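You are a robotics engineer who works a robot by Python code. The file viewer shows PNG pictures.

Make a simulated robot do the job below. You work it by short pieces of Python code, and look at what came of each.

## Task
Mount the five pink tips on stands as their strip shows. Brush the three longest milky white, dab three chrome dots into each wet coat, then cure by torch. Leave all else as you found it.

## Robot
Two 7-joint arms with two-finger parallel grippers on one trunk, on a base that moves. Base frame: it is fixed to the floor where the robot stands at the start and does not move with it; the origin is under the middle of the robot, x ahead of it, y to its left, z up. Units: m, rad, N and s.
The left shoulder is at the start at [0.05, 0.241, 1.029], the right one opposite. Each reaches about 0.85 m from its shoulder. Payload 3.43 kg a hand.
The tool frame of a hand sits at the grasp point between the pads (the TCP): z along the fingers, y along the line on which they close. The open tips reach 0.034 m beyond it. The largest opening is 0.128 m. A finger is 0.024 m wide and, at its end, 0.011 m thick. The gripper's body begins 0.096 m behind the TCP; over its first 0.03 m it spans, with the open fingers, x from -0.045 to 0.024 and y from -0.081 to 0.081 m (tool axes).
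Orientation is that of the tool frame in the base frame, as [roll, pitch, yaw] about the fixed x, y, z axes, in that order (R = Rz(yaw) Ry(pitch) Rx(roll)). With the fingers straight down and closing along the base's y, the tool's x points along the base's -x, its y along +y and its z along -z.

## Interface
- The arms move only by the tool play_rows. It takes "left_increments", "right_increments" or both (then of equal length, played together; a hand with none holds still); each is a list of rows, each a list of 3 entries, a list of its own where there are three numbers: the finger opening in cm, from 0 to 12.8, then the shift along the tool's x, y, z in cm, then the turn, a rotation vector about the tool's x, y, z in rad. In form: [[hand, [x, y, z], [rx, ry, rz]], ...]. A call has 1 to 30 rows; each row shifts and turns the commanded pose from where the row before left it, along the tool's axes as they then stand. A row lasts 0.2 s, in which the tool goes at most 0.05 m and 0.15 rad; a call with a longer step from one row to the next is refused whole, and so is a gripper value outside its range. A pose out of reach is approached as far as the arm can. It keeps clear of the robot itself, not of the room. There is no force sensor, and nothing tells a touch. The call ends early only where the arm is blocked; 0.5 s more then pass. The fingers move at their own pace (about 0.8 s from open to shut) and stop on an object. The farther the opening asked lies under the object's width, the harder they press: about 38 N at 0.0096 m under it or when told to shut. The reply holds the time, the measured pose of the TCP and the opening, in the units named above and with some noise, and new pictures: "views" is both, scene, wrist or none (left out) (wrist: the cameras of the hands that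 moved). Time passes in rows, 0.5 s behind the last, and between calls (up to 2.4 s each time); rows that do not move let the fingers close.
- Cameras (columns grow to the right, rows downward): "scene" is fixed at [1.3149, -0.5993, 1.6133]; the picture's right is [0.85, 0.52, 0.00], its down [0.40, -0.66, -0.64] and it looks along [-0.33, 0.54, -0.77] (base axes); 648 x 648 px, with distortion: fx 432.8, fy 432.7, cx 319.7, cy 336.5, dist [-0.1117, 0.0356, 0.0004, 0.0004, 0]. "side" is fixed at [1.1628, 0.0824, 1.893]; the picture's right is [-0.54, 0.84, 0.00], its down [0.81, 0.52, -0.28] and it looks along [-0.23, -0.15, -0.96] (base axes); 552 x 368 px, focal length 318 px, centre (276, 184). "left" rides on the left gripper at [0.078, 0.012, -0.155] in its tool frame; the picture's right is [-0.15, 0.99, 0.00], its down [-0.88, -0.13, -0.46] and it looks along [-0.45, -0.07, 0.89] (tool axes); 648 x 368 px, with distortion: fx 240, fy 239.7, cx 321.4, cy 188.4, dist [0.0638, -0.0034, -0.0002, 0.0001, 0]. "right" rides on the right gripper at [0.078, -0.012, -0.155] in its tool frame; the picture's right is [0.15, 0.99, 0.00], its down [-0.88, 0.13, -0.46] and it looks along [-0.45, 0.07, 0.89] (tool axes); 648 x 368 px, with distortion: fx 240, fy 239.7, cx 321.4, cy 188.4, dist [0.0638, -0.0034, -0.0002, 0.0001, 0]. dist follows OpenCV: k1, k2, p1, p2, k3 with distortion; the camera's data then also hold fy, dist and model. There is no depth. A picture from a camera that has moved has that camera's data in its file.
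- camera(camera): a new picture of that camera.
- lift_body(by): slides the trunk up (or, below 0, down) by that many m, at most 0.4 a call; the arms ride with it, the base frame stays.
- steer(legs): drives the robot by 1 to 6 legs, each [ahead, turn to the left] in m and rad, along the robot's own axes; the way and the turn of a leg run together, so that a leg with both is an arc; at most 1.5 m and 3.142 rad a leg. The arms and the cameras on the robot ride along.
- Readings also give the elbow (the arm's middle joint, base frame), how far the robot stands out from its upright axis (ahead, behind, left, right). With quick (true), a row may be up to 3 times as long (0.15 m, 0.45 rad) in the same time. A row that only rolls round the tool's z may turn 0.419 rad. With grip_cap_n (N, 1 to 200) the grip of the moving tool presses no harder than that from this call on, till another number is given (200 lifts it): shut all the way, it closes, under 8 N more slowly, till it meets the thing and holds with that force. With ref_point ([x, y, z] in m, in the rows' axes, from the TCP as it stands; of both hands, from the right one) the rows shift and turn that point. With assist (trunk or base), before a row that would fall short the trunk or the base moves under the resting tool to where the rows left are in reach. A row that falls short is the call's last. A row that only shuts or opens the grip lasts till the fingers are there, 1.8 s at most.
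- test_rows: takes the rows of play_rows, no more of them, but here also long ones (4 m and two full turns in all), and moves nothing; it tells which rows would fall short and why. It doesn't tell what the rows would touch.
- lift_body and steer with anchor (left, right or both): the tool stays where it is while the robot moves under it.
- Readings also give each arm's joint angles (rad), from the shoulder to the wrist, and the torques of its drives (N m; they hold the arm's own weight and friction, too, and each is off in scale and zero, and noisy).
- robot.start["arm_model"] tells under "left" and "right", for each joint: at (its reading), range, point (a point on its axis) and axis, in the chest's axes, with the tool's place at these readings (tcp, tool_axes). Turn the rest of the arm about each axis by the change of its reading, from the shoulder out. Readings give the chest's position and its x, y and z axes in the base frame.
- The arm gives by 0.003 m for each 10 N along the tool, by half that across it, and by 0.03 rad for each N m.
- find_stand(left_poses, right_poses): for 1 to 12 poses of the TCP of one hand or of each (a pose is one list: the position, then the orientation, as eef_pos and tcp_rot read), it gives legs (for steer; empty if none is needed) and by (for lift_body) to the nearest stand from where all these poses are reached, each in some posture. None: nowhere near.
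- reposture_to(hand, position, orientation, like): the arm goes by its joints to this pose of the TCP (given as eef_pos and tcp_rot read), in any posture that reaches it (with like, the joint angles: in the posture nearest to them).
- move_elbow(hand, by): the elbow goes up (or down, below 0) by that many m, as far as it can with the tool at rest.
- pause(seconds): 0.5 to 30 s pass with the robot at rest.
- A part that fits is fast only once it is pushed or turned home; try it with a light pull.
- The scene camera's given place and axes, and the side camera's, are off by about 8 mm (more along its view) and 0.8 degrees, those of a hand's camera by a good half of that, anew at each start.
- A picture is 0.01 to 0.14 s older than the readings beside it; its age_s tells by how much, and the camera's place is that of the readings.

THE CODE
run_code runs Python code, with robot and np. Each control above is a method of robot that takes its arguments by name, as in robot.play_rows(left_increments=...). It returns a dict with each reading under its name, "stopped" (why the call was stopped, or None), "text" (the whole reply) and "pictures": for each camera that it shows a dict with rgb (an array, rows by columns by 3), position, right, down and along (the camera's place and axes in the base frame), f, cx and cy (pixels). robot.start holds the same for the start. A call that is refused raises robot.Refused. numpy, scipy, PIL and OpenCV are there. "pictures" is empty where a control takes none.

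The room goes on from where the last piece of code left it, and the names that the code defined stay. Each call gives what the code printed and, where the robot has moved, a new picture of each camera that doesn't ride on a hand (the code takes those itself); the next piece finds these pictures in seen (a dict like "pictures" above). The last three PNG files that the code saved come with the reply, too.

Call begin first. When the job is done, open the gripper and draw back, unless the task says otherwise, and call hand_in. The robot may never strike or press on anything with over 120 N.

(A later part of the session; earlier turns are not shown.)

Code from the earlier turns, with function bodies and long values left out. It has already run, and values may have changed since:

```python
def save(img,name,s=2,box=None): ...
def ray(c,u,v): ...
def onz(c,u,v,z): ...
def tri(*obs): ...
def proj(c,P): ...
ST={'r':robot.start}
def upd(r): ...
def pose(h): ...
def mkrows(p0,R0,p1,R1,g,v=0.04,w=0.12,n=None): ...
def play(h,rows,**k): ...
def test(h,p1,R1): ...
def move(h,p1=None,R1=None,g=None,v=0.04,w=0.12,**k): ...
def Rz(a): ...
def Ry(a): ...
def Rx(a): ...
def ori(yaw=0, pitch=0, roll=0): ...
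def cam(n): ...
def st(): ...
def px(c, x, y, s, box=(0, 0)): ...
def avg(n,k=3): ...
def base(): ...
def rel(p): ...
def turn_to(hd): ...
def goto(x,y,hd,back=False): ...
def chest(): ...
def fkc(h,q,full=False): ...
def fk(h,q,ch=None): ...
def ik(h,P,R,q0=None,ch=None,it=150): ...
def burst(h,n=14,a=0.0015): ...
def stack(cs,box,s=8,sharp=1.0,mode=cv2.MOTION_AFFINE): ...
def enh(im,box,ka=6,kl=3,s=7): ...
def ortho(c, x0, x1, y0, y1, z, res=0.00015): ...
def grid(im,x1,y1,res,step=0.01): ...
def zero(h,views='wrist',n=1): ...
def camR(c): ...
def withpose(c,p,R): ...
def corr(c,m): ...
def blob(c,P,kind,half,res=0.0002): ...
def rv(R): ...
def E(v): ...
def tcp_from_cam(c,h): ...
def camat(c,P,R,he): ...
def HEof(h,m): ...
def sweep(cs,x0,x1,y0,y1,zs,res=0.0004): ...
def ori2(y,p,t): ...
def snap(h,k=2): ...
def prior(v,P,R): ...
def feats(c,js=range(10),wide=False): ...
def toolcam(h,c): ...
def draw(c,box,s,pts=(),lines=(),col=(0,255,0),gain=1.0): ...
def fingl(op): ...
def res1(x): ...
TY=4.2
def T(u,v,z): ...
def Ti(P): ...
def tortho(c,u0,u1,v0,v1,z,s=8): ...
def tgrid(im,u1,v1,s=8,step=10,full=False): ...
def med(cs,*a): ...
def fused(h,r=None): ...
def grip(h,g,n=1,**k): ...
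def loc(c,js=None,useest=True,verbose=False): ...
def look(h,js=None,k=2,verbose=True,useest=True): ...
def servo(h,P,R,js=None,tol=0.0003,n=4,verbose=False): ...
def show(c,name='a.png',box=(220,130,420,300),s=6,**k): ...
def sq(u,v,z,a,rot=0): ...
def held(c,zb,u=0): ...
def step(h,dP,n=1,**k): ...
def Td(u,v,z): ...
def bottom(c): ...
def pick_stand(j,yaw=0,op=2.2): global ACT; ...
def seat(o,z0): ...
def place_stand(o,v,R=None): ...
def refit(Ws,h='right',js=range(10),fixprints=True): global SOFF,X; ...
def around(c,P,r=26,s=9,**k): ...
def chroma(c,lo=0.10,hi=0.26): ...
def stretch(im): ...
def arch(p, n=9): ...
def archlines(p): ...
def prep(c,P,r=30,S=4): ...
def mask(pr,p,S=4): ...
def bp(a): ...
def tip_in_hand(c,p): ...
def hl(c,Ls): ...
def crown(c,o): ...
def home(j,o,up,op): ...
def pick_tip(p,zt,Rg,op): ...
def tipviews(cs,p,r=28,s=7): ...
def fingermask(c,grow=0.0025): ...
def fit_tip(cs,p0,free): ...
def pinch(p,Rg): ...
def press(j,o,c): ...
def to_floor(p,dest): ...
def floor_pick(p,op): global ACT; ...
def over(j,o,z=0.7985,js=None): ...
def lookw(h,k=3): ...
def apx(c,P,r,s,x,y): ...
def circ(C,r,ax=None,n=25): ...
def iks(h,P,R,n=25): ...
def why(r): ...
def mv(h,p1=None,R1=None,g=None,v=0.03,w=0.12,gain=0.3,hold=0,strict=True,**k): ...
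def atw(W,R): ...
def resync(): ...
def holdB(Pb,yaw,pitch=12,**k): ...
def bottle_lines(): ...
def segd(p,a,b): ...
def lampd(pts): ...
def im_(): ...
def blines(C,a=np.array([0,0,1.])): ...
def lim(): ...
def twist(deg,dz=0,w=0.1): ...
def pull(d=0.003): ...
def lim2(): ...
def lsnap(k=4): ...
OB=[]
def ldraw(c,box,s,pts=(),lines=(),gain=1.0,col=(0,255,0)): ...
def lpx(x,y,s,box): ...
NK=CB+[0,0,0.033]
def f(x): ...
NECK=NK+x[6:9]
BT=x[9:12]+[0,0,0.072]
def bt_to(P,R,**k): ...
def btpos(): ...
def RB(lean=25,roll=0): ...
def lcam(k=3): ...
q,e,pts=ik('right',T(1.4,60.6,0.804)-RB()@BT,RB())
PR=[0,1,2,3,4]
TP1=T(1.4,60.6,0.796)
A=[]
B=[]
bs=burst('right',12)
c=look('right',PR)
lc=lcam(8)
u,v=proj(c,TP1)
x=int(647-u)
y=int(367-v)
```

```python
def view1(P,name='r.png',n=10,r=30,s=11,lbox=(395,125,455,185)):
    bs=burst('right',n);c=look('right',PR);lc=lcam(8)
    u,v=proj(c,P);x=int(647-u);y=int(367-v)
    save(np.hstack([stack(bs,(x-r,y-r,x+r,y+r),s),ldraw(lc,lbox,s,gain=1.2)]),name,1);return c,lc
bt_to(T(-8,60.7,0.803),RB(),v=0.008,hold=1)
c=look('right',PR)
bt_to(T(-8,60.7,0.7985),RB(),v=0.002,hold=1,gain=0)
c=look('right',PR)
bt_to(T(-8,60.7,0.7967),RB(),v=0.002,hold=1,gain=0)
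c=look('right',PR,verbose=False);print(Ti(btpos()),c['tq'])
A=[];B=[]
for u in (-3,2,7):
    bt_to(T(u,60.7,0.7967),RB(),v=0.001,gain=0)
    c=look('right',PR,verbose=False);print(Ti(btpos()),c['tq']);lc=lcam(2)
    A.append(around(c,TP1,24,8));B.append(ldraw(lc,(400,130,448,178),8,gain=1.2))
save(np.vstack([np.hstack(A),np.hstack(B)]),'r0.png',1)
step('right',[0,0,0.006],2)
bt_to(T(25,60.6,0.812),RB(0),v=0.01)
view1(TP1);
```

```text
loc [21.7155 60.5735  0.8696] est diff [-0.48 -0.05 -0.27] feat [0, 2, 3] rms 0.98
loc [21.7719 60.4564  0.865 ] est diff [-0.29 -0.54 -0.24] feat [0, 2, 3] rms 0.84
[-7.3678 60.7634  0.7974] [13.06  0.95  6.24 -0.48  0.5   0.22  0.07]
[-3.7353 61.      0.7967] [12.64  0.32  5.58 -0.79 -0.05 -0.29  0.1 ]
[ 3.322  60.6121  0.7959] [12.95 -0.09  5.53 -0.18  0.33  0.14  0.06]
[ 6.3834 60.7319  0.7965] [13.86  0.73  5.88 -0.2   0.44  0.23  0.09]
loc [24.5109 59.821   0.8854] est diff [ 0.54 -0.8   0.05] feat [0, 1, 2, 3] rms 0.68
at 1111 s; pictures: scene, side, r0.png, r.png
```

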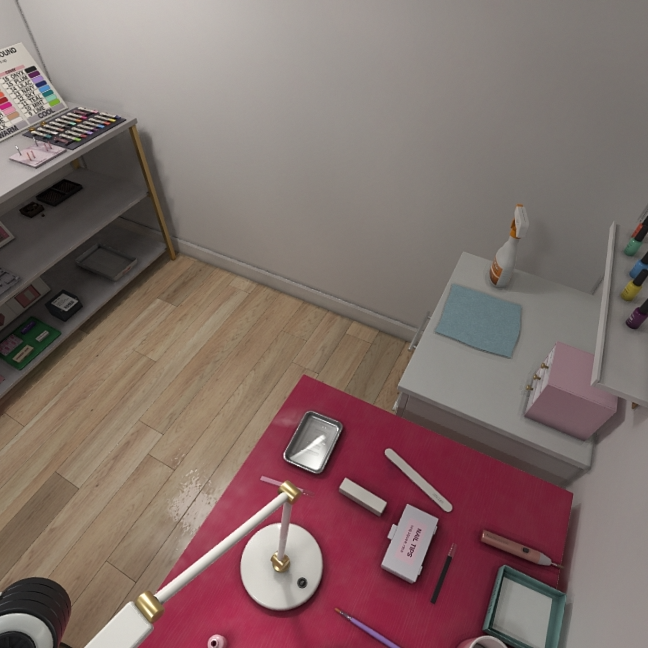

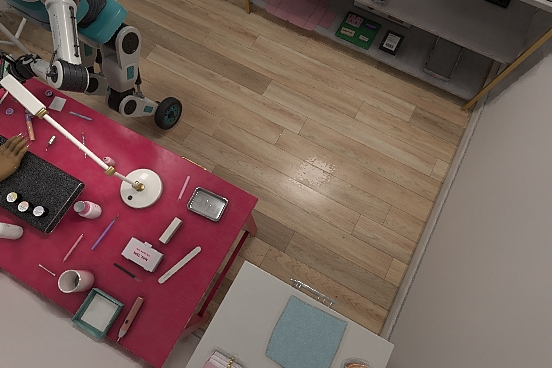

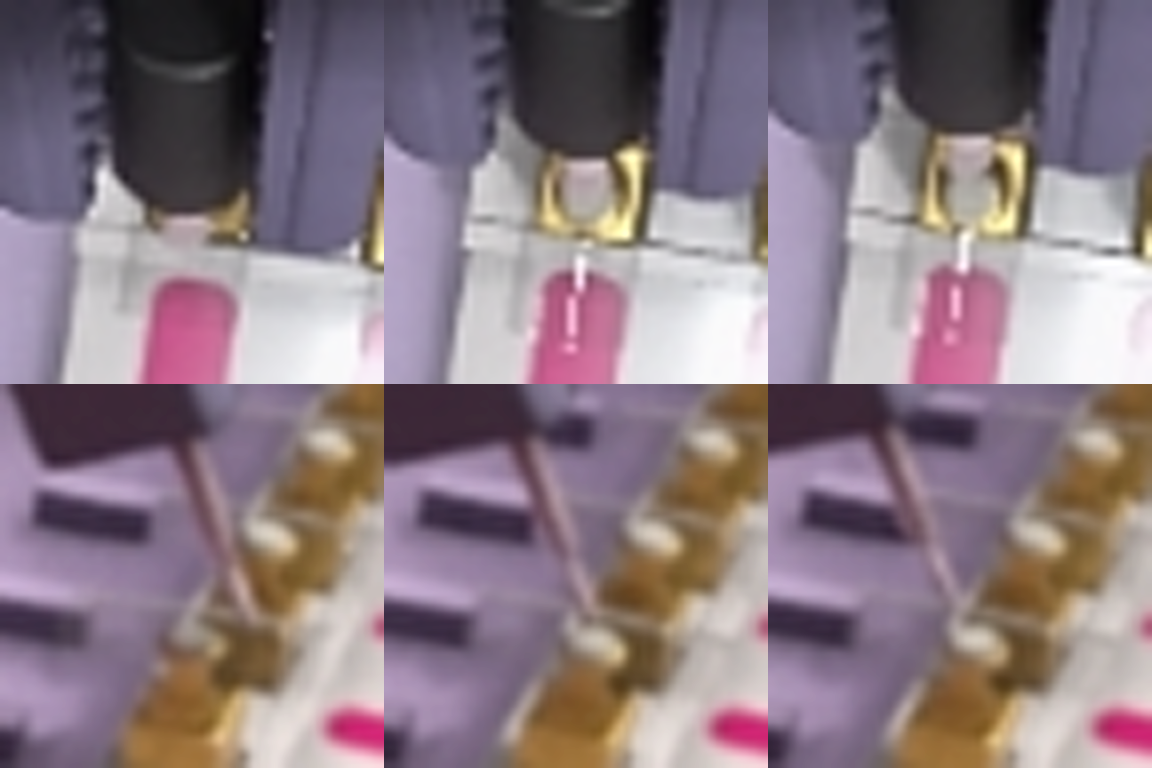

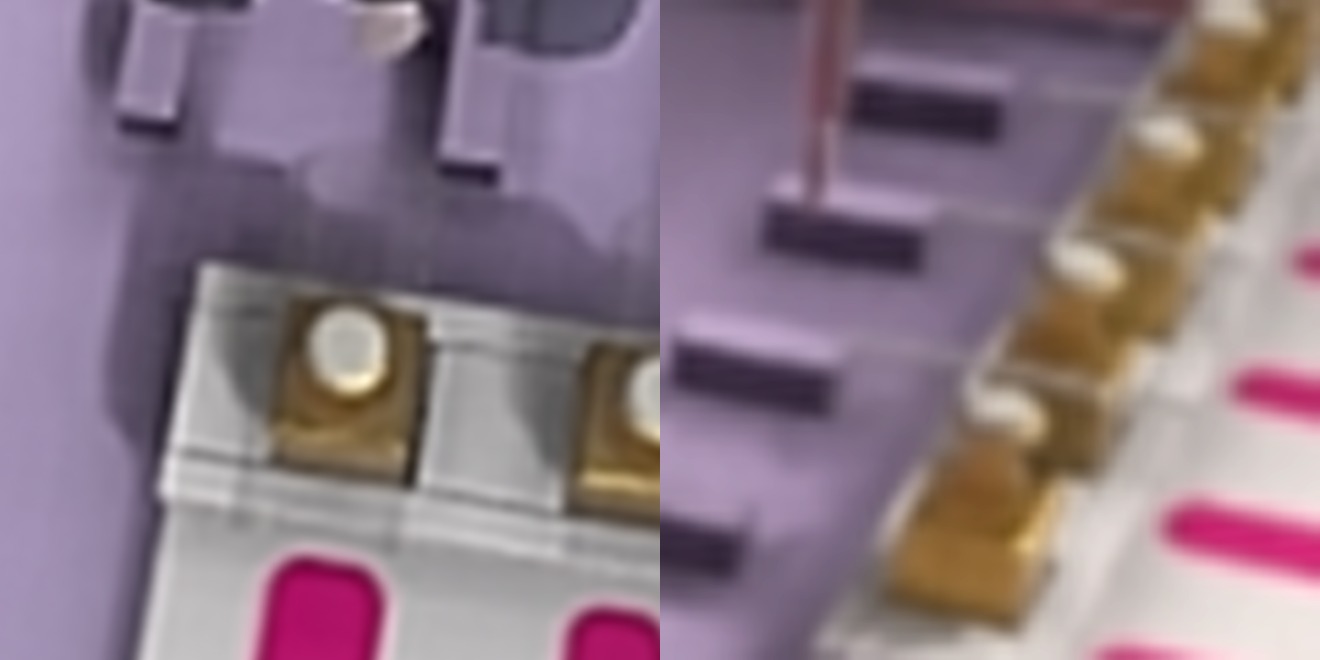

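```python
bt_to(T(20,90,0.895),RB(0),v=0.02)
bt_to(NECK+[0,0,0.012],ori(-15),v=0.02,hold=1)
c=lookw('right')
lc=lcam(16)
ref=dict(lc);ref['rgb']=OB[1][2]['rgb']
box=(405,135,455,185)
a=ldraw(ref,box,12,gain=1.2);b=ldraw(lc,box,12,gain=1.2)
save(np.hstack([a,b]),'l.png',1)
save(np.hstack([ldraw(ref,(295,60,345,170),8,gain=1.6),ldraw(lc,(295,60,345,170),8,gain=1.6,pts=[btpos(),NECK])]),'l2.png',1)
```

```text
at 1115 s; pictures: scene, side, l.png, l2.png
```

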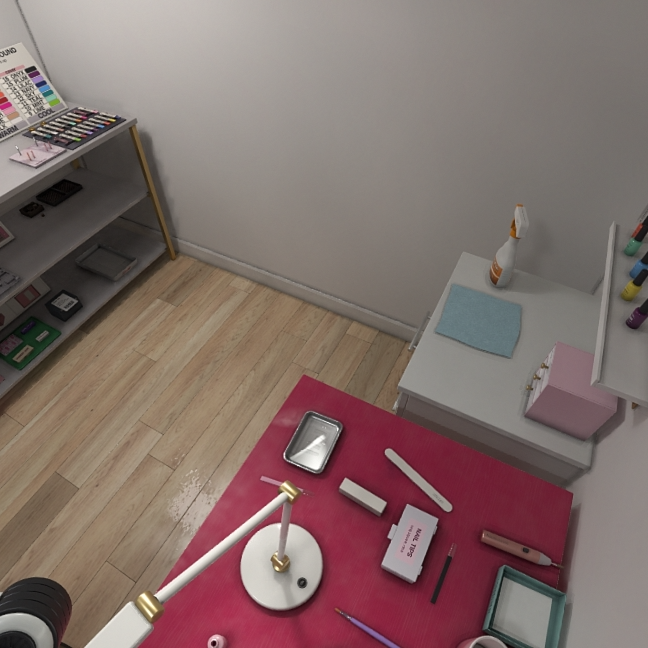

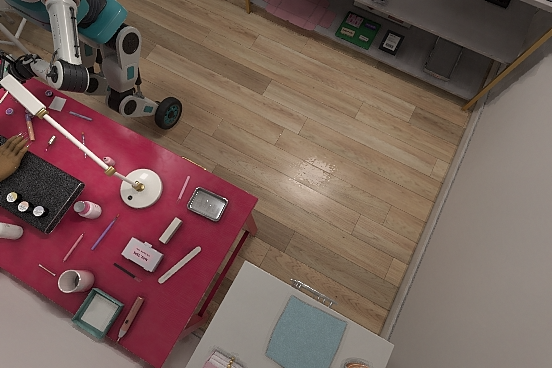

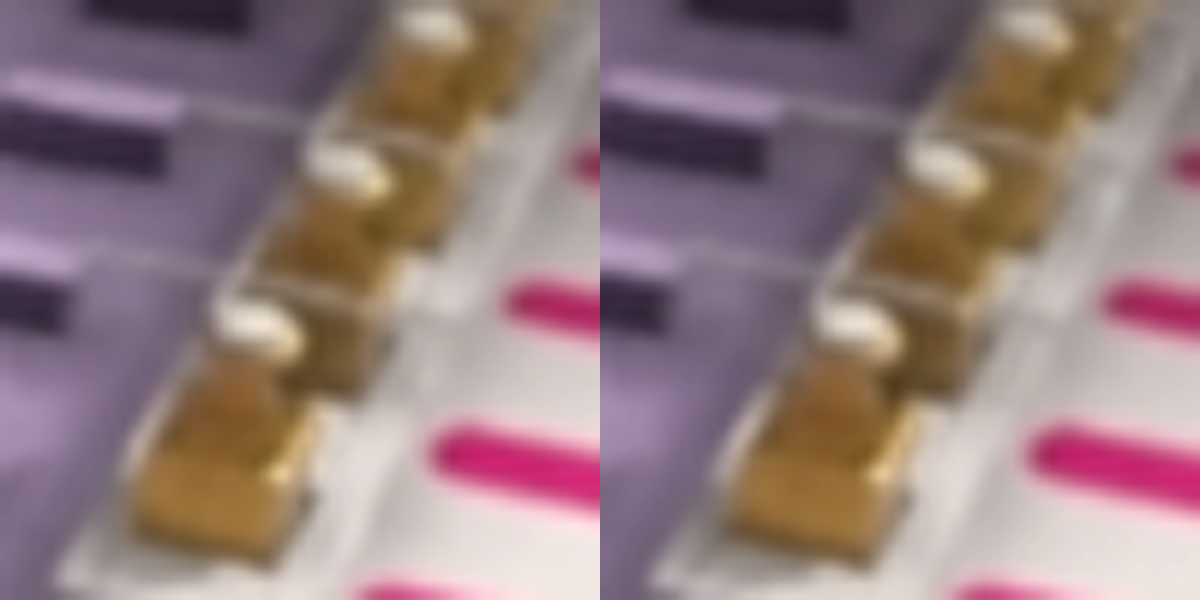

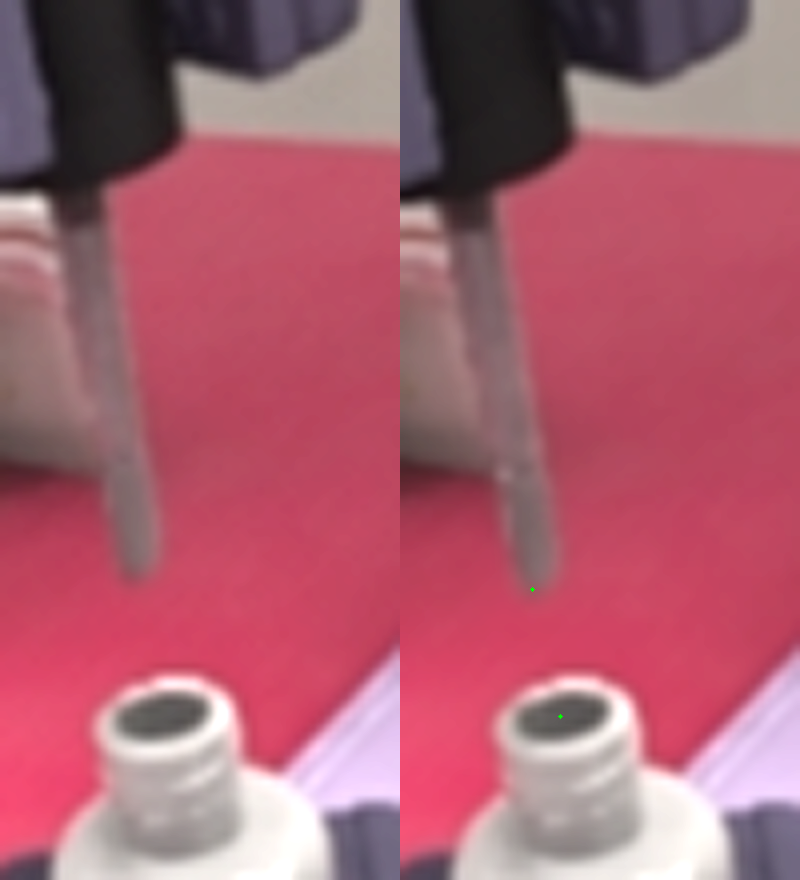

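```python
RDp=ori(-15)
bt_to(NECK+[0,0,0.004],RDp,v=0.004,hold=1,gain=0)
c=lookw('right');bt_to(NECK+[0,0,0.002],RDp,v=0.004,hold=1,gain=0);c=lookw('right');print(btpos()-NECK)
ims=[ldraw(lcam(2),(290,90,350,180),5,gain=1.4,pts=[btpos(),NECK])]
for z in (-0.006,-0.02,-0.032,-0.038):
    bt_to(NECK+[0,0,z],RDp,v=0.003,gain=0,hold=1);r=ST['r']
    print(z,((fused('right')[0]+RDp@BT-NECK)*1000).round(1),r['right_joint torques'],r['left_eef_pos'])
    ims.append(ldraw(lcam(2),(290,90,350,180),5,gain=1.4))
save(np.hstack(ims),'l.png',1)
```

```text
[0.0001 0.0001 0.0012]
-0.006 [ 0.7 -0.6 -6. ] [12.62, 1.1, 6.48, -1.48, 0.03, -0.11, 0.1] [1.1689, -1.2, 0.856]
-0.02 [  0.3  -1.2 -19.5] [12.6, 0.73, 6.48, -1.45, 0.07, -0.08, 0.1] [1.1689, -1.1997, 0.8558]
-0.032 [ -0.8  -0.9 -31.9] [13.28, 1.29, 6.61, -1.31, 0.12, -0.03, 0.02] [1.1688, -1.1998, 0.8557]
-0.038 [ -1.1  -0.6 -36.1] [11.62, 0.5, 5.47, -1.12, 0.03, -0.12, 0.09] [1.169, -1.1986, 0.8552]
at 1122 s; pictures: scene, side, l.png
```

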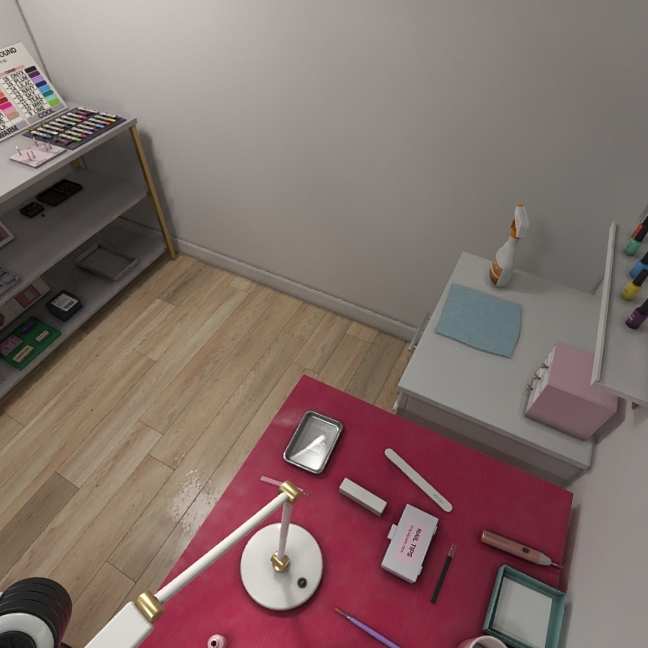

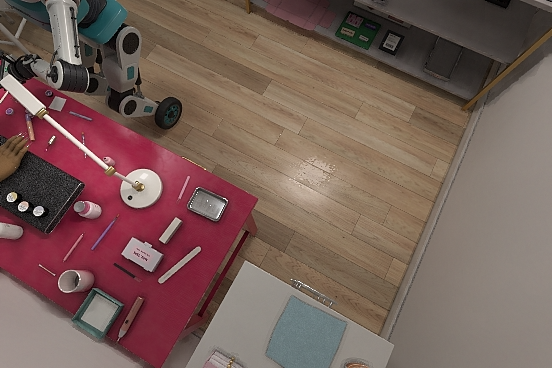

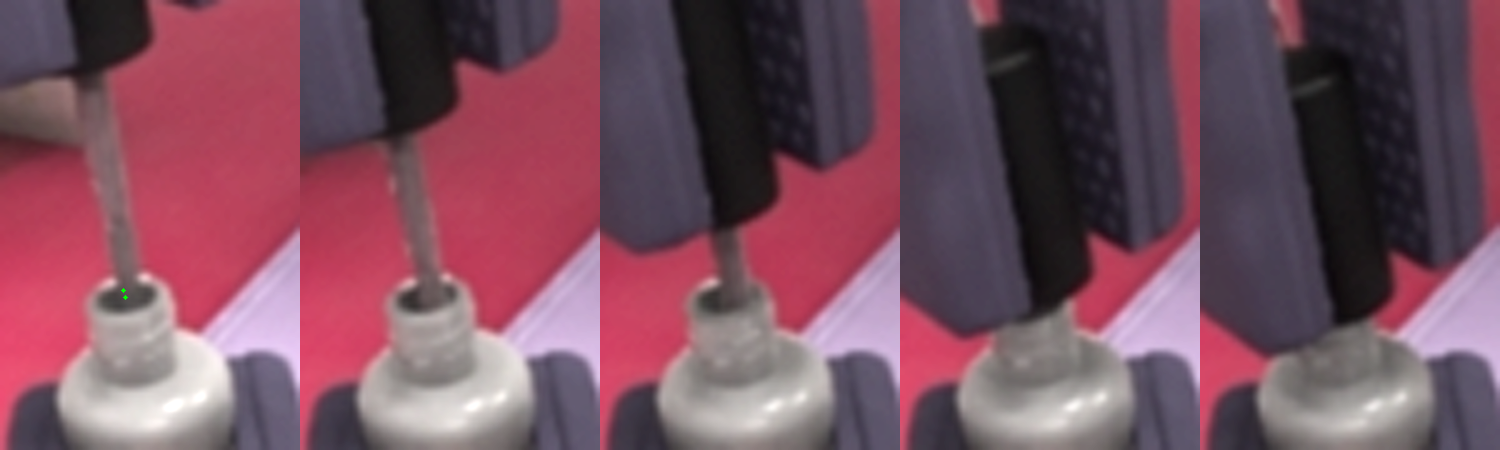

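```python
step('right',[0.0009,0.0007,0.0012]);r=zero('right','none',1)
def rep(): r=ST['r'];print(((fused('right')[0]+fused('right')[1]@BT-NECK)*1000).round(1),((btpos()-NECK)*1000).round(1),r['right_joint torques'],r['left_eef_pos'])
rep()
for i in range(3):
    step('right',[0,0,-0.0015]);r=zero('right','none',1);rep()
ims=[ldraw(lcam(2),(290,90,350,180),6,gain=1.4)]
zero('right','none',5)
step('right',[0,0,0.052],14);zero('right','none',2)
c=lookw('right');rep()
lc=lcam(8)
save(ims[0],'l.png',1)
save(np.hstack([ldraw(ref,(295,60,345,170),8,gain=1.6),ldraw(lc,(295,60,345,170),8,gain=1.6,pts=[btpos(),NECK])]),'l2.png',1)
save(np.hstack([around(OB[1][1],NK,20,12),around(c,NK,20,12)]),'r.png',1)
```

```text
[ -0.   -0.6 -36. ] [  0.9   0.7 -36.8] [12.85, 1.3, 6.37, -1.29, 0.07, -0.04, 0.07] [1.168, -1.1987, 0.8565]
[ -0.3   0.1 -37.9] [  0.9   0.7 -38.3] [12.66, 0.92, 6.34, -1.4, 0.05, -0.01, 0.05] [1.1679, -1.1981, 0.8564]
[ -0.2   0.1 -39.2] [  0.9   0.7 -39.8] [12.68, 1.01, 6.48, -1.45, 0.09, -0.04, 0.02] [1.1679, -1.1981, 0.8564]
[  0.3   0.3 -41.1] [  0.9   0.7 -41.3] [12.81, 0.6, 6.64, -1.4, 0.09, 0.02, 0.13] [1.1678, -1.1982, 0.8568]
[-1.3 -0.2 10.9] [-0.4 -0.3 10.9] [12.58, 1.23, 6.32, -1.65, 0.1, -0.01, 0.05] [1.1679, -1.1982, 0.8564]
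at 1130 s; pictures: scene, side, l.png, l2.png, r.png
```

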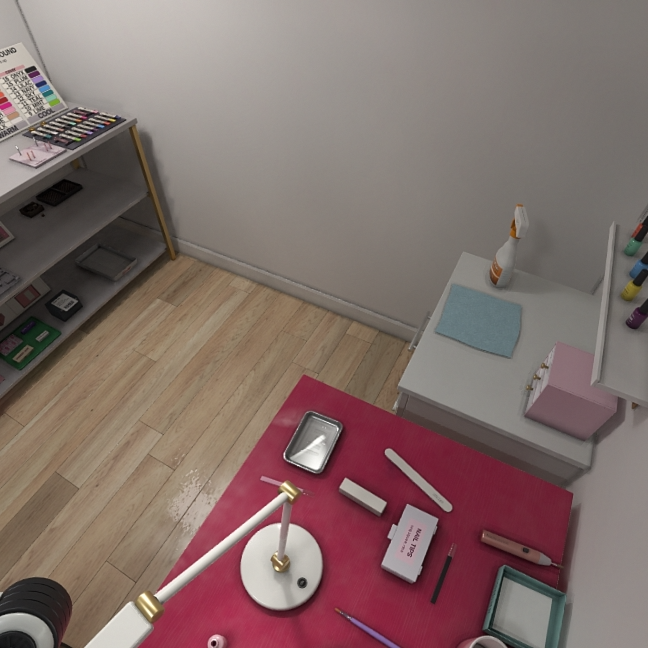

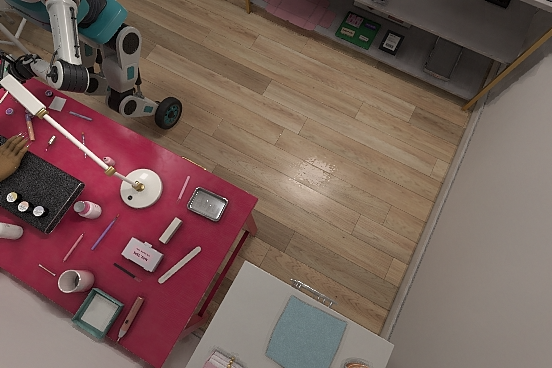

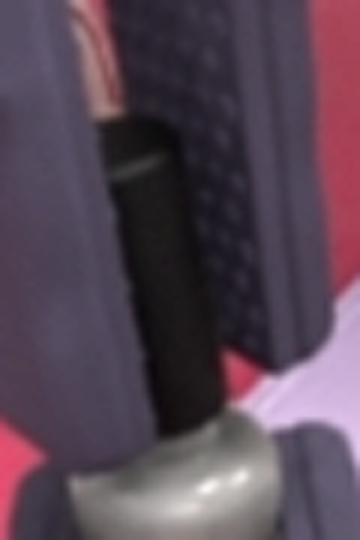

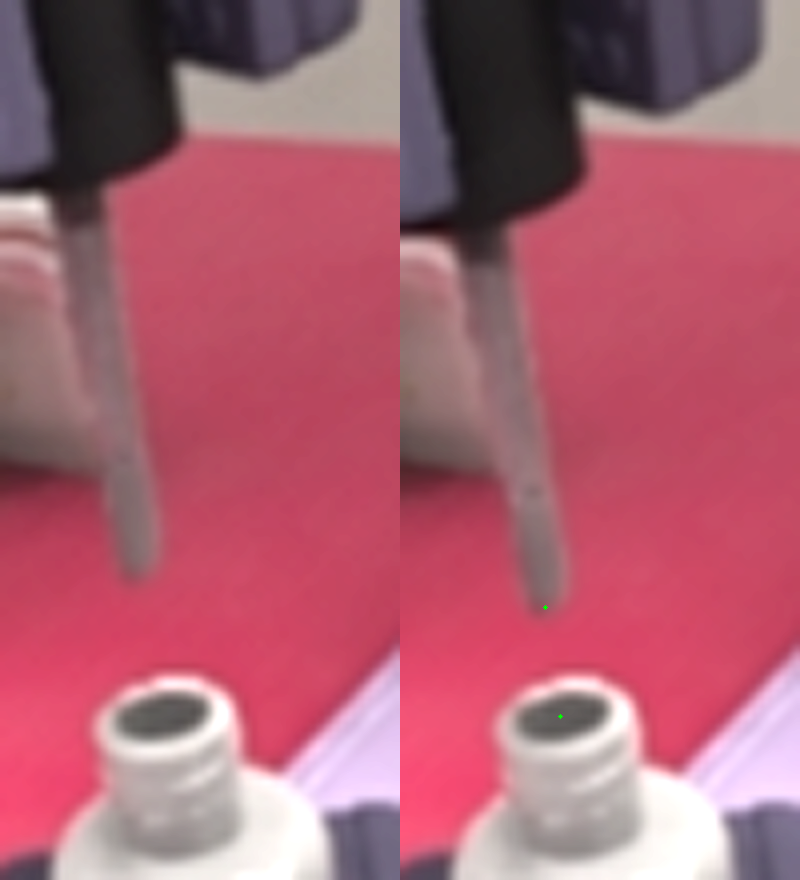

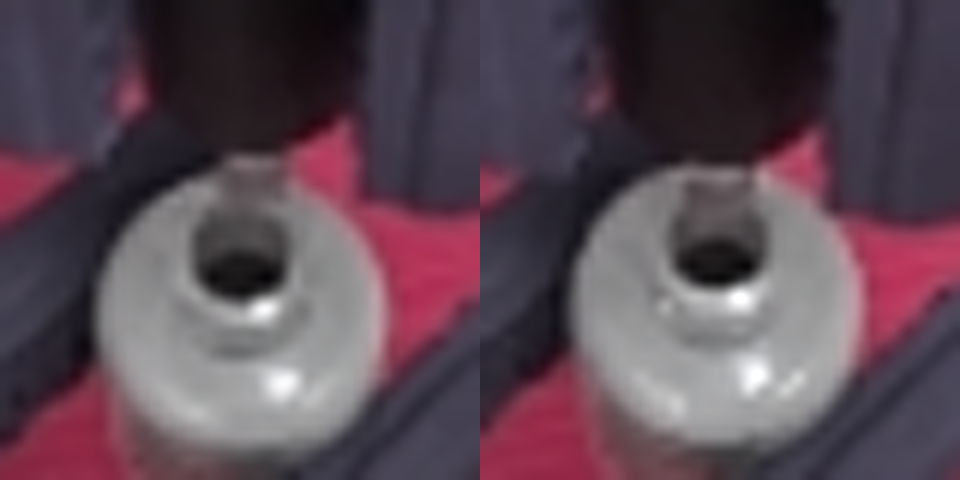

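```python
bt_to(T(-5,90,0.895),RB(15),v=0.025)
bt_to(T(-5,60.7,0.82),RB(),v=0.02)
bt_to(T(-5,60.7,0.801),RB(),v=0.006,hold=1)
c=look('right',PR)
bt_to(T(-5,60.7,0.7975),RB(),v=0.002,hold=1,gain=0)
c=look('right',PR);print(Ti(btpos()))
bt_to(T(-5,60.7,0.7948),RB(),v=0.002,gain=0)
A=[];B=[]
def obs():
    c=loc(snap('right',1),PR,False);lc=lcam(2);print(Ti(btpos()).round(4),Ti(c['Pt']+c['Rt']@BT).round(4),c['tq'],c['nf'])
    A.append(around(c,TP1,24,8));B.append(ldraw(lc,(400,130,448,178),8,gain=1.2))
obs()
for i in range(3):
    step('right',Td(4,0,0),2);obs()
save(np.vstack([np.hstack(A),np.hstack(B)]),'r0.png',1)
step('right',[0,0,0.006],2)
bt_to(T(25,60.6,0.812),RB(0),v=0.01)
view1(TP1);
```

```text
loc [26.3438 60.8127  0.8678] est diff [ 0.84 -0.02  0.12] feat [0, 2, 3] rms 0.84
loc [24.2017 60.58    0.8634] est diff [-0.87 -0.45 -0.89] feat [0, 2, 3] rms 0.86
[-6.2594 60.6359  0.7968]
[-5.     60.7     0.7948] [-5.2474 60.8602  0.7963] [12.68  0.87  6.13 -0.53  0.34  0.08  0.05] [0, 2, 3]
[-1.     60.7     0.7948] [-1.3625 60.7413  0.7971] [12.58  0.39  5.78 -0.43  0.06 -0.1   0.07] [0, 2, 3]
[ 3.     60.7     0.7948] [ 1.7322 60.8397  0.7974] [12.86  0.77  5.79 -0.35  0.04 -0.16  0.06] [0, 2, 3]
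[ 7.     60.7     0.7948] [ 5.5879 60.7937  0.7963] [12.86  0.85  5.91 -0.39  0.03 -0.26  0.09] [0, 2, 3]
loc [23.6945 61.1706  0.8856] est diff [-0.35  0.25  0.06] feat [0, 1, 2, 3] rms 0.71
at 1149 s; pictures: scene, side, r0.png, r.png
```

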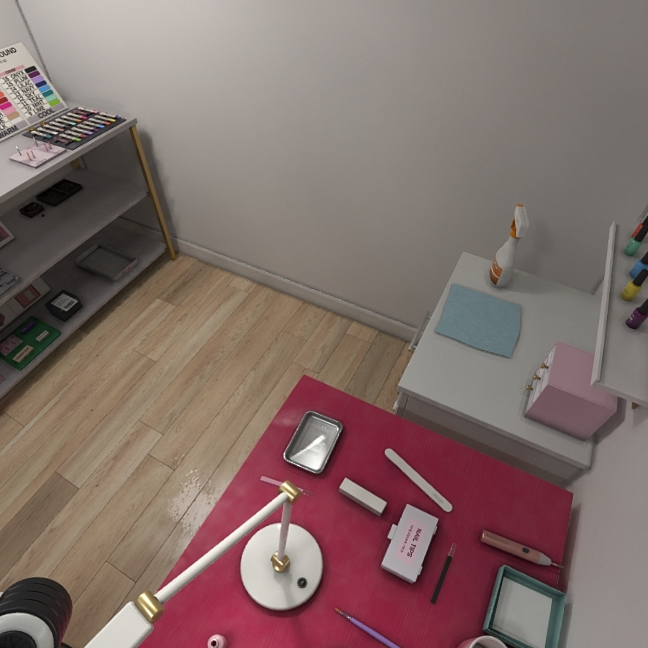

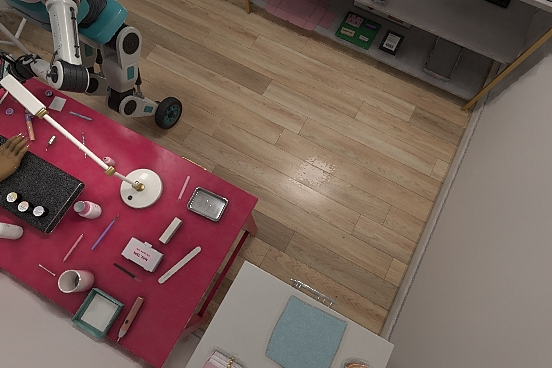

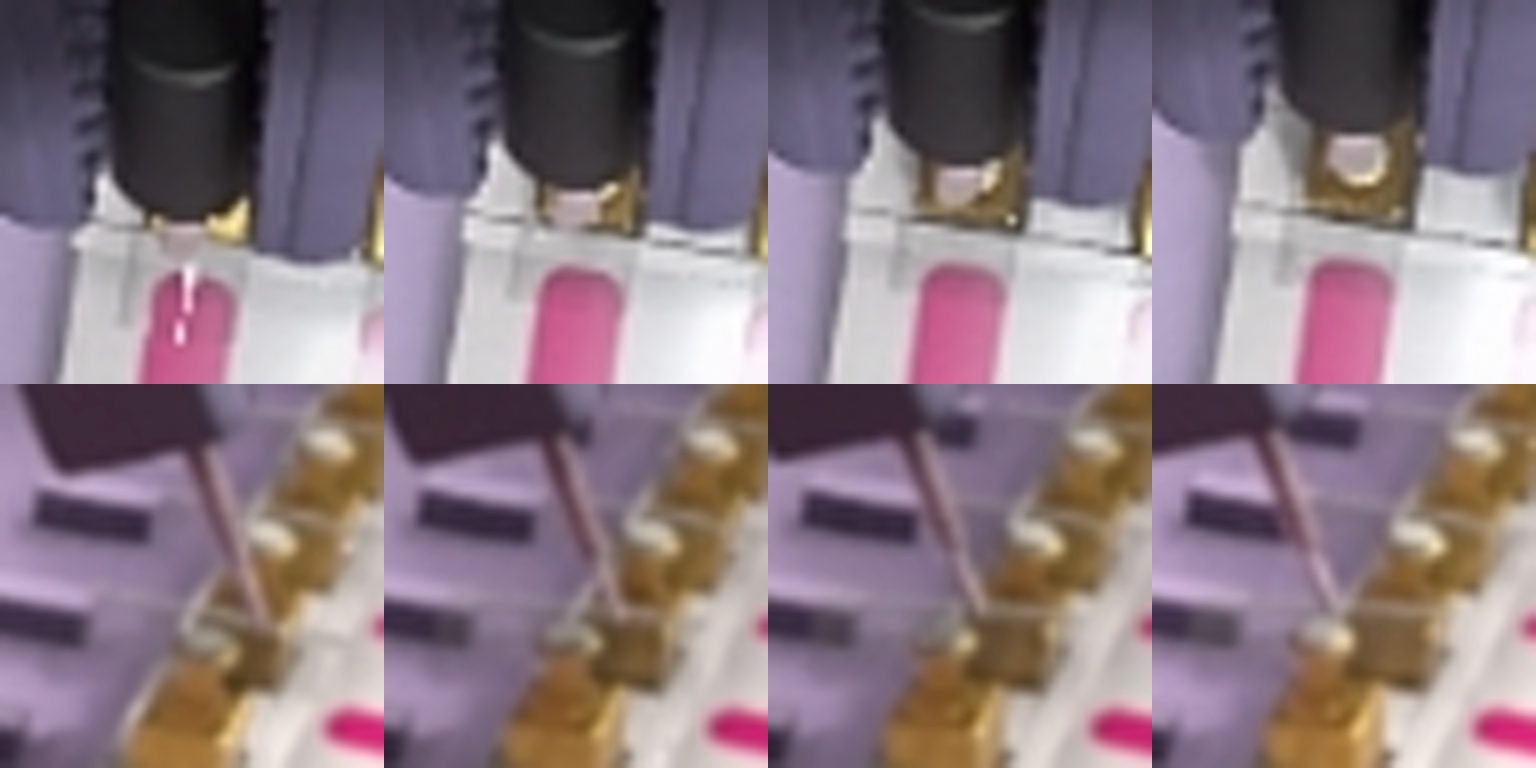

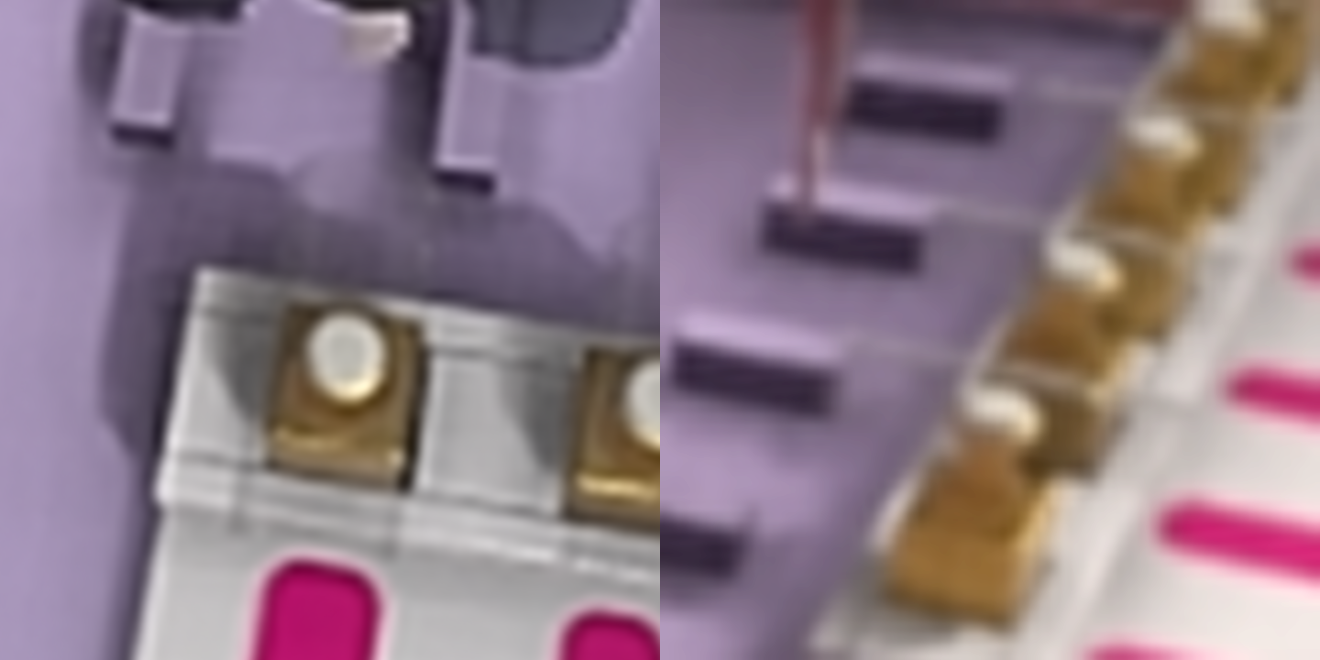

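```python
bt_to(T(25,60,0.84),ori(TY-90),v=0.02,w=0.14)
Rv=ori(TY-180,15)
q,e,pts=ik('right',T(-30,45,0.81)-Rv@BT,Rv);print(q.round(2),e)
bt_to(T(-30,45,0.84),Rv,v=0.02,w=0.14)
bt_to(T(-35,45,0.812),Rv,v=0.01,hold=1)
bs=burst('right',16);c=look('right',PR)
u,v=proj(c,T(1,45,0.796));x=int(647-u);y=int(367-v)
im=stack(bs,(x-55,y-30,x+55,y+35),12)
save(im,'r.png',1)
save(c['rgb'][::-1,::-1].copy(),'r2.png',1.5)
```

```text
[ 1.82  0.75 -1.95  1.91 -1.23  1.44  1.04] 1.0368268190585907e-05
loc [-15.029   43.4201   0.8831] est diff [ 0.23 -1.27  0.51] feat [1, 2, 3] rms 0.79
at 1164 s; pictures: scene, side, r.png, r2.png
```

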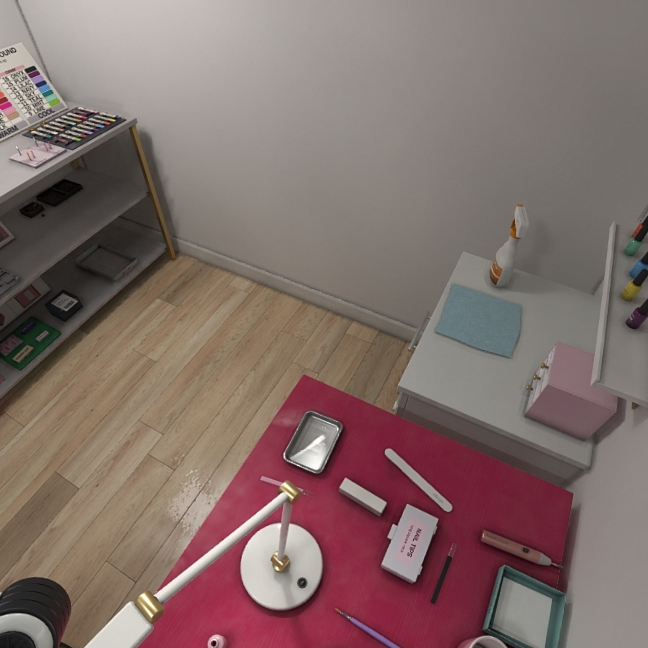

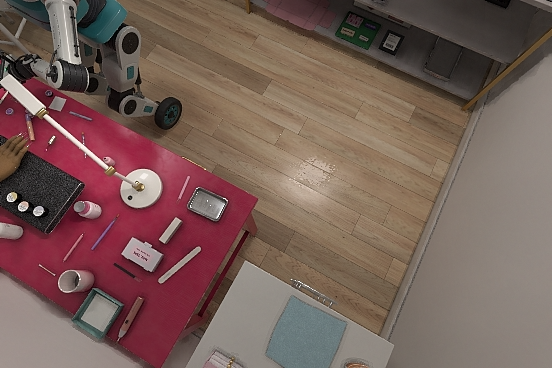

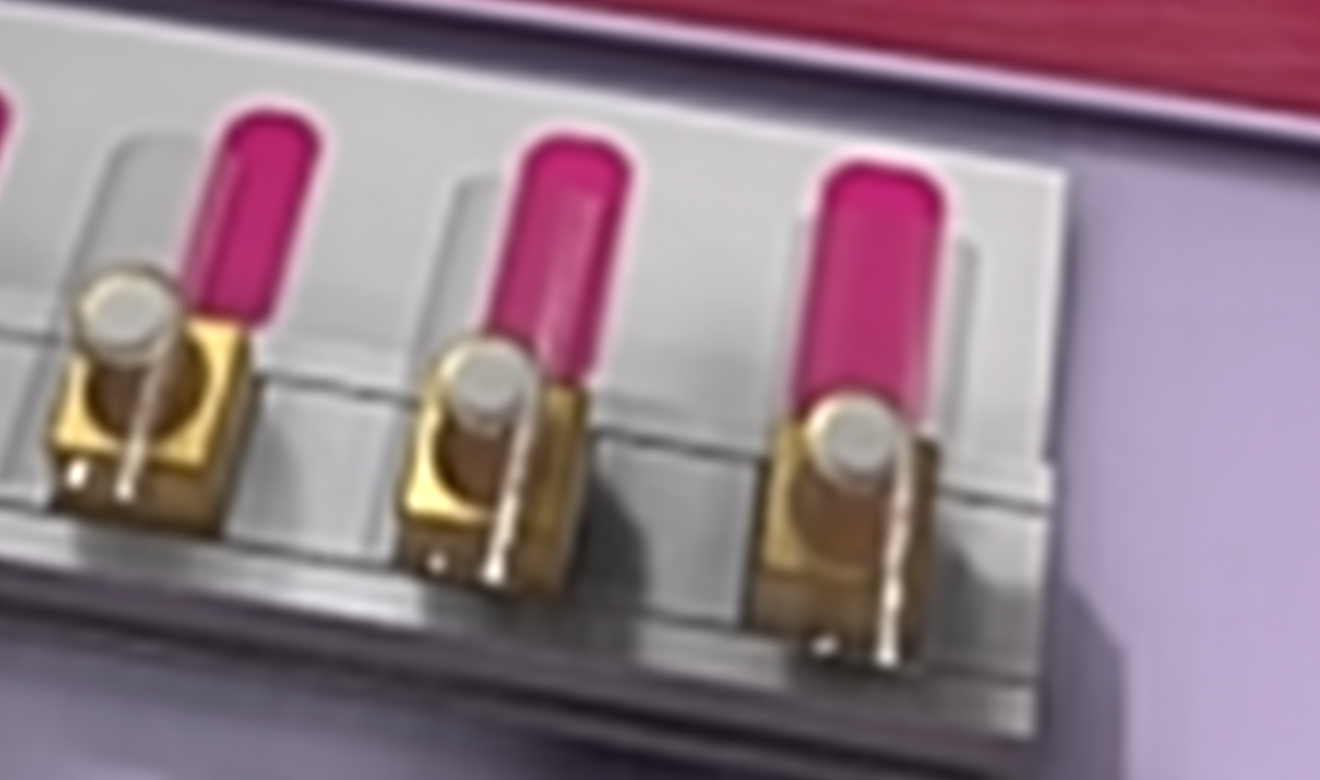

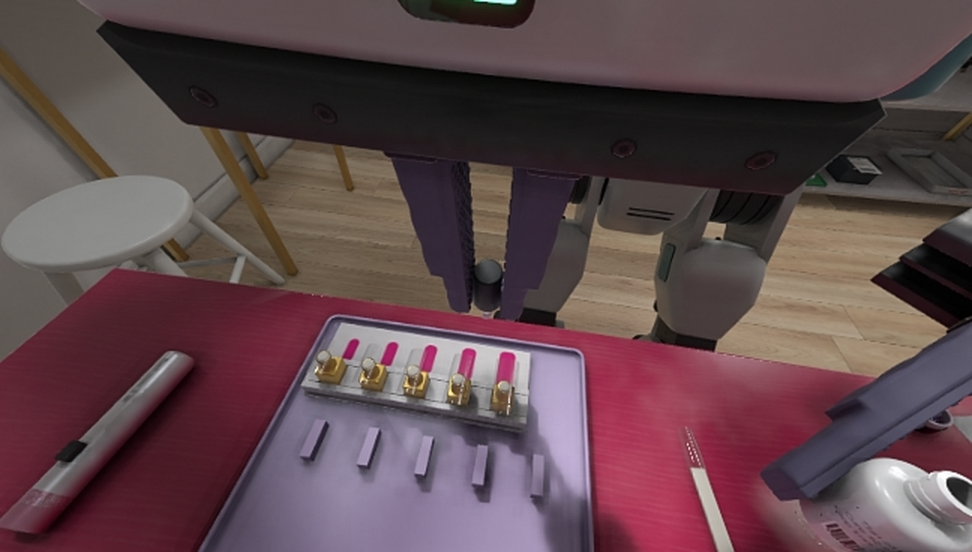

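```python
import time;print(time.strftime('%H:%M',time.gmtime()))
f=im.astype(float)
print('tip3 on card',f[190:260,120:170].reshape(-1,3).mean(0),'card',f[190:260,350:400].reshape(-1,3).mean(0),f[100:140,60:100].reshape(-1,3).mean(0))
print('tip1 on print',f[260:360,850:900].reshape(-1,3).mean(0),'print',f[180:200,860:910].reshape(-1,3).mean(0))
for l in (35,45,55):
    R2=ori(TY-180,-l);q,e,pts=ik('right',T(0,60.7,0.796)-R2@BT,R2);print(l,q.round(2),e)
R2=ori(TY-180,-45)
bt_to(T(-10,55,0.83),ori(TY-180,0),v=0.015)
bt_to(T(7,60.7,0.82),R2,v=0.015)
bt_to(T(7,60.7,0.803),R2,v=0.006,hold=1)
c=look('right',PR);lc=lcam(3);print(Ti(btpos()),c['q'])
save(np.hstack([around(c,TP1,36,9,pts=[btpos(),TP1]),ldraw(lc,(390,110,462,182),9,pts=[btpos(),TP1],gain=1.3)]),'r.png',1)
```

```text
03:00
tip3 on card [174.9797 172.2706 173.4794] card [193.7303 191.5874 193.6023] [188.3275 185.9244 188.295 ]
tip1 on print [177.3968  52.111  109.234 ] print [187.132  33.564 110.008]
35 [ 2.12  0.33 -2.54  2.48 -2.41  1.07  2.37] 0.04547871826400825
45 [ 1.78  0.21 -2.54  2.48 -2.71  1.56  2.59] 0.05868980421877307
55 [ 1.53  0.11 -2.54  2.48 -2.83  1.98  2.66] 0.04998468564586249
  off target right [19.6 -0.  14.9] [-0.003 -0.398  0.001] ['right hand out of reach, approached as far as the arm can: row 4 (row 4: joint 4 at its end (1 is at the shoulder); short by 0.005 m and 0.07 rad)']
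Traceback (most recent call last):
  File "code135", line 9, in <module>
    bt_to(T(7,60.7,0.82),R2,v=0.015)
    ~~~~~^^^^^^^^^^^^^^^^^^^^^^^^^^^
  File "code124", line 1, in bt_to
    def bt_to(P,R,**k): return mv('right',np.array(P)-R@BT,R,**k)
                               ~~^^^^^^^^^^^^^^^^^^^^^^^^^^^^^^^^
  File "code85", line 12, in mv
    if strict and (np.linalg.norm(e)>0.008 or np.linalg.norm(er)>0.05 or r.get('stopped')): raise RuntimeError('off target')
                                                                                            ^^^^^^^^^^^^^^^^^^^^^^^^^^^^^^^^
RuntimeError: off target
at 1166 s; pictures: scene, side
```

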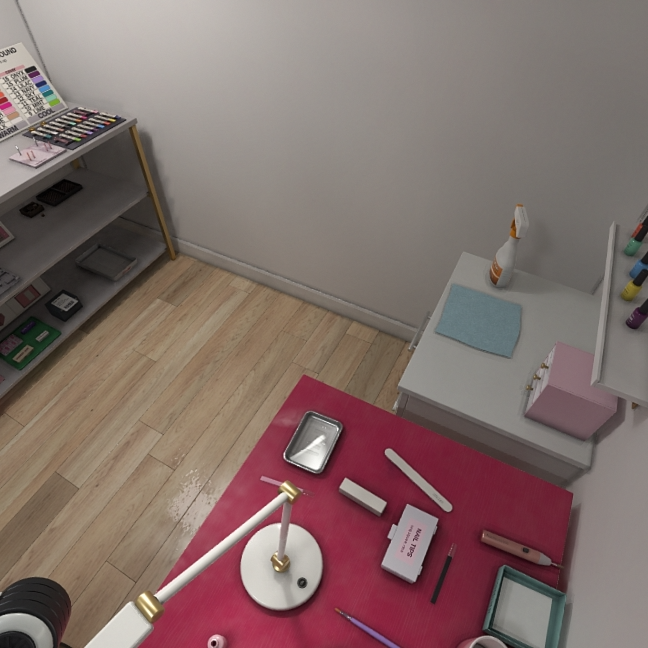

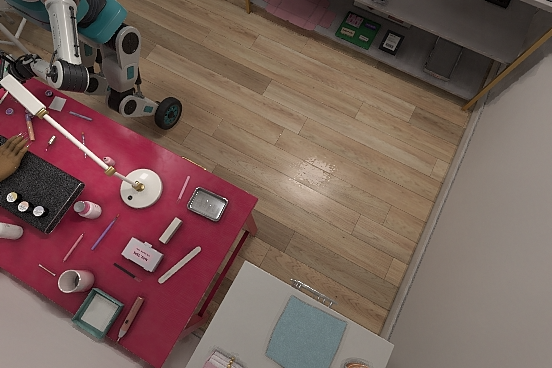

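```python
zero('right','none',1);resync();print(Ti(btpos()))
bt_to(T(0,55,0.84),ori(TY-180,0),v=0.015,gain=1,strict=False)
q0=np.array([1.641,0.574,-1.808,1.531,-1.159,1.648,-2.253])
for l in (35,45,55):
    q,e,pts=ik('right',T(0,60.7,0.796)-RB(l)@BT,RB(l),q0);print(l,q.round(2),e)
for l in (45,55,65):
    R2=ori(TY+90,l,180);q,e,pts=ik('right',T(0,60.7,0.796)-R2@BT,R2);print('side',l,q.round(2),e)
lc=lcam(3);save(ldraw(lc,(360,60,500,200),6,pts=[btpos()]),'l.png',1)
```

```text
[ 1.946  59.0972  0.8192]
35 [ 1.56  0.45 -1.83  1.26 -1.08  1.77 -2.39] 5.236622830396044e-07
45 [ 1.49  0.3  -1.85  0.93 -1.01  1.94 -2.54] 2.3710810897579708e-06
55 [ 1.55  0.03 -2.54  0.59 -0.43  1.98 -2.85] 0.01024067826232044
side 45 [ 1.61  1.31 -1.99  1.91 -0.85  0.9  -1.42] 8.757552378976945e-08
side 55 [ 1.52  1.31 -2.02  1.79 -0.56  0.92 -1.75] 5.551387958472261e-07
side 65 [ 1.43  1.26 -2.07  1.64 -0.27  1.02 -2.06] 2.026699482420636e-06
at 1168 s; pictures: scene, side, l.png
```

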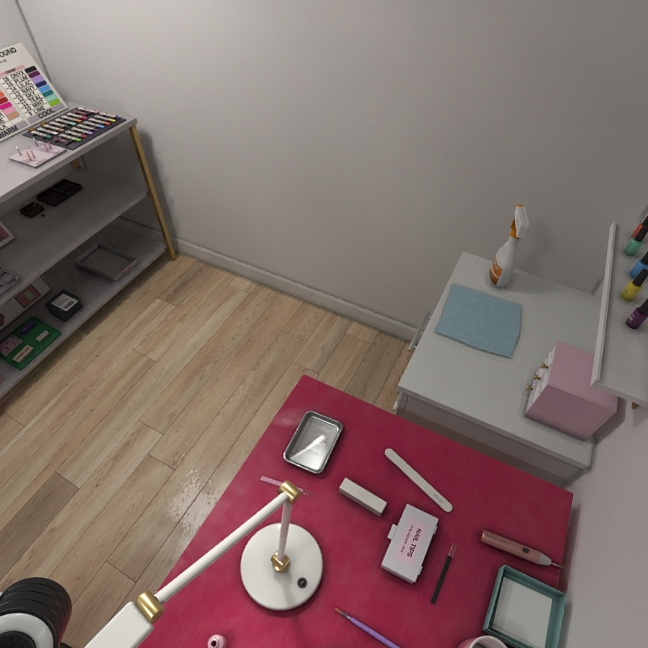

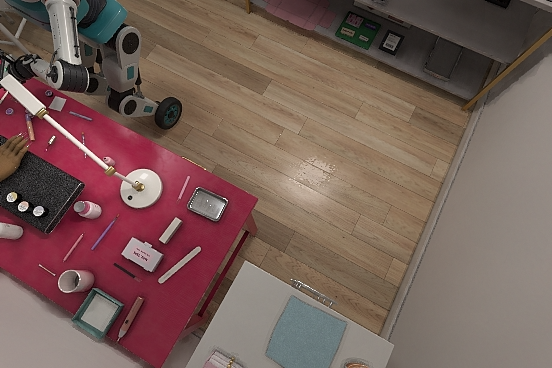

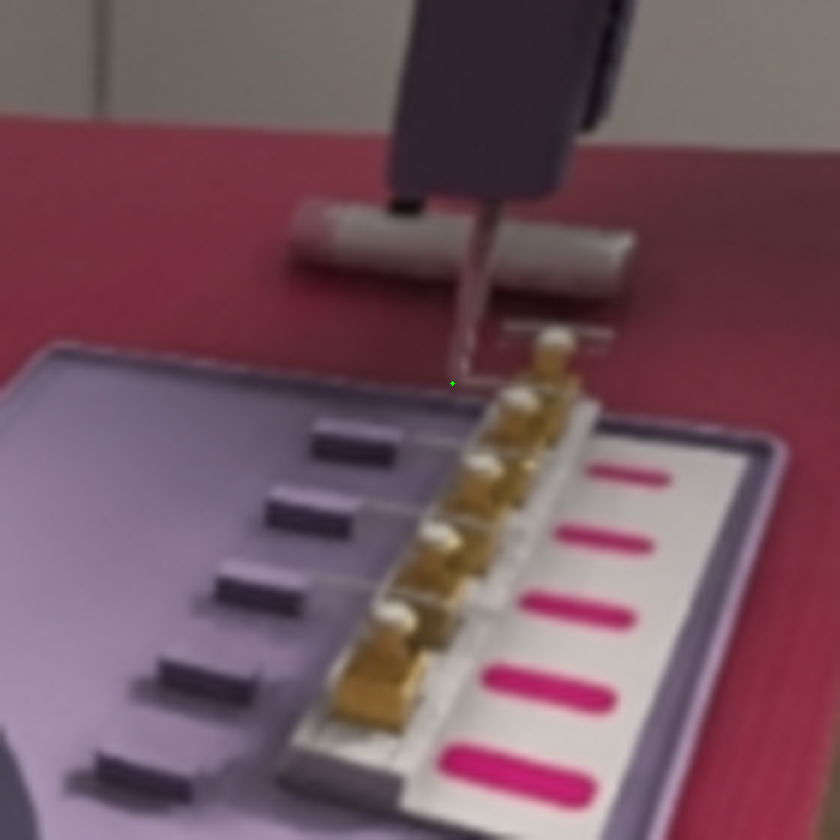

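```python
def safe(h,P,R,q0=None,tol=1e-3):
    q,e,pts=ik(h,P,R,q0)
    if e>tol: raise RuntimeError('no IK %s %.4f'%(q.round(2),e))
    return q
bt_to(T(0,60,0.84),ori(TY-90),v=0.015,w=0.14);bt_to(T(0,60,0.84),ori(TY),v=0.015,w=0.14)
R2=RB(42)
safe('right',T(12,60.7,0.82)-R2@BT,R2)
bt_to(T(-7,60.7,0.815),R2,v=0.015)
bt_to(T(-7,60.7,0.802),R2,v=0.006,hold=1)
c=look('right',PR)
bt_to(T(-7,60.7,0.798),R2,v=0.002,hold=1,gain=0)
c=look('right',PR);print(Ti(btpos()))
A=[];B=[]
bt_to(T(-7,60.7,0.7958),R2,v=0.002,gain=0);obs()
step('right',Td(8,0,0),3);obs()
step('right',Td(8,0,0),3);obs()
step('right',[0,0,0.006],2);obs()
save(np.vstack([np.hstack(A),np.hstack(B)]),'r0.png',1)
bt_to(T(25,60.6,0.812),RB(0),v=0.01)
view1(TP1);
```

```text
loc [42.4378 60.574   0.8572] est diff [ 0.77 -0.3  -0.06] feat [1, 2, 3] rms 0.89
loc [40.5302 60.7076  0.8527] est diff [-0.76 -0.32 -0.39] feat [1, 2, 3] rms 0.81
[-7.8248 60.545   0.7976]
[-7.     60.7     0.7958] [-7.5097 60.5152  0.7964] [13.84  0.66  4.8  -0.59  0.24 -0.08  0.08] [1, 2, 3]
[ 1.     60.7     0.7958] [-0.4257 60.2443  0.7961] [14.31  0.52  4.97 -0.66  0.01 -0.23  0.06] [1, 2, 3]
[ 9.     60.7     0.7958] [ 8.9587 60.9134  0.796 ] [15.1   1.23  5.   -0.68  0.53  0.53  0.09] [1, 2]
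[ 9.     60.7     0.8018] [ 8.4744 60.4166  0.8021] [14.75  0.12  4.91 -0.58  0.54  0.51  0.08] [0, 1, 2, 3]
loc [23.1138 61.8242  0.886 ] est diff [-0.84  0.57  0.73] feat [0, 1, 2, 3] rms 0.76
at 1191 s; pictures: scene, side, r0.png, r.png
```

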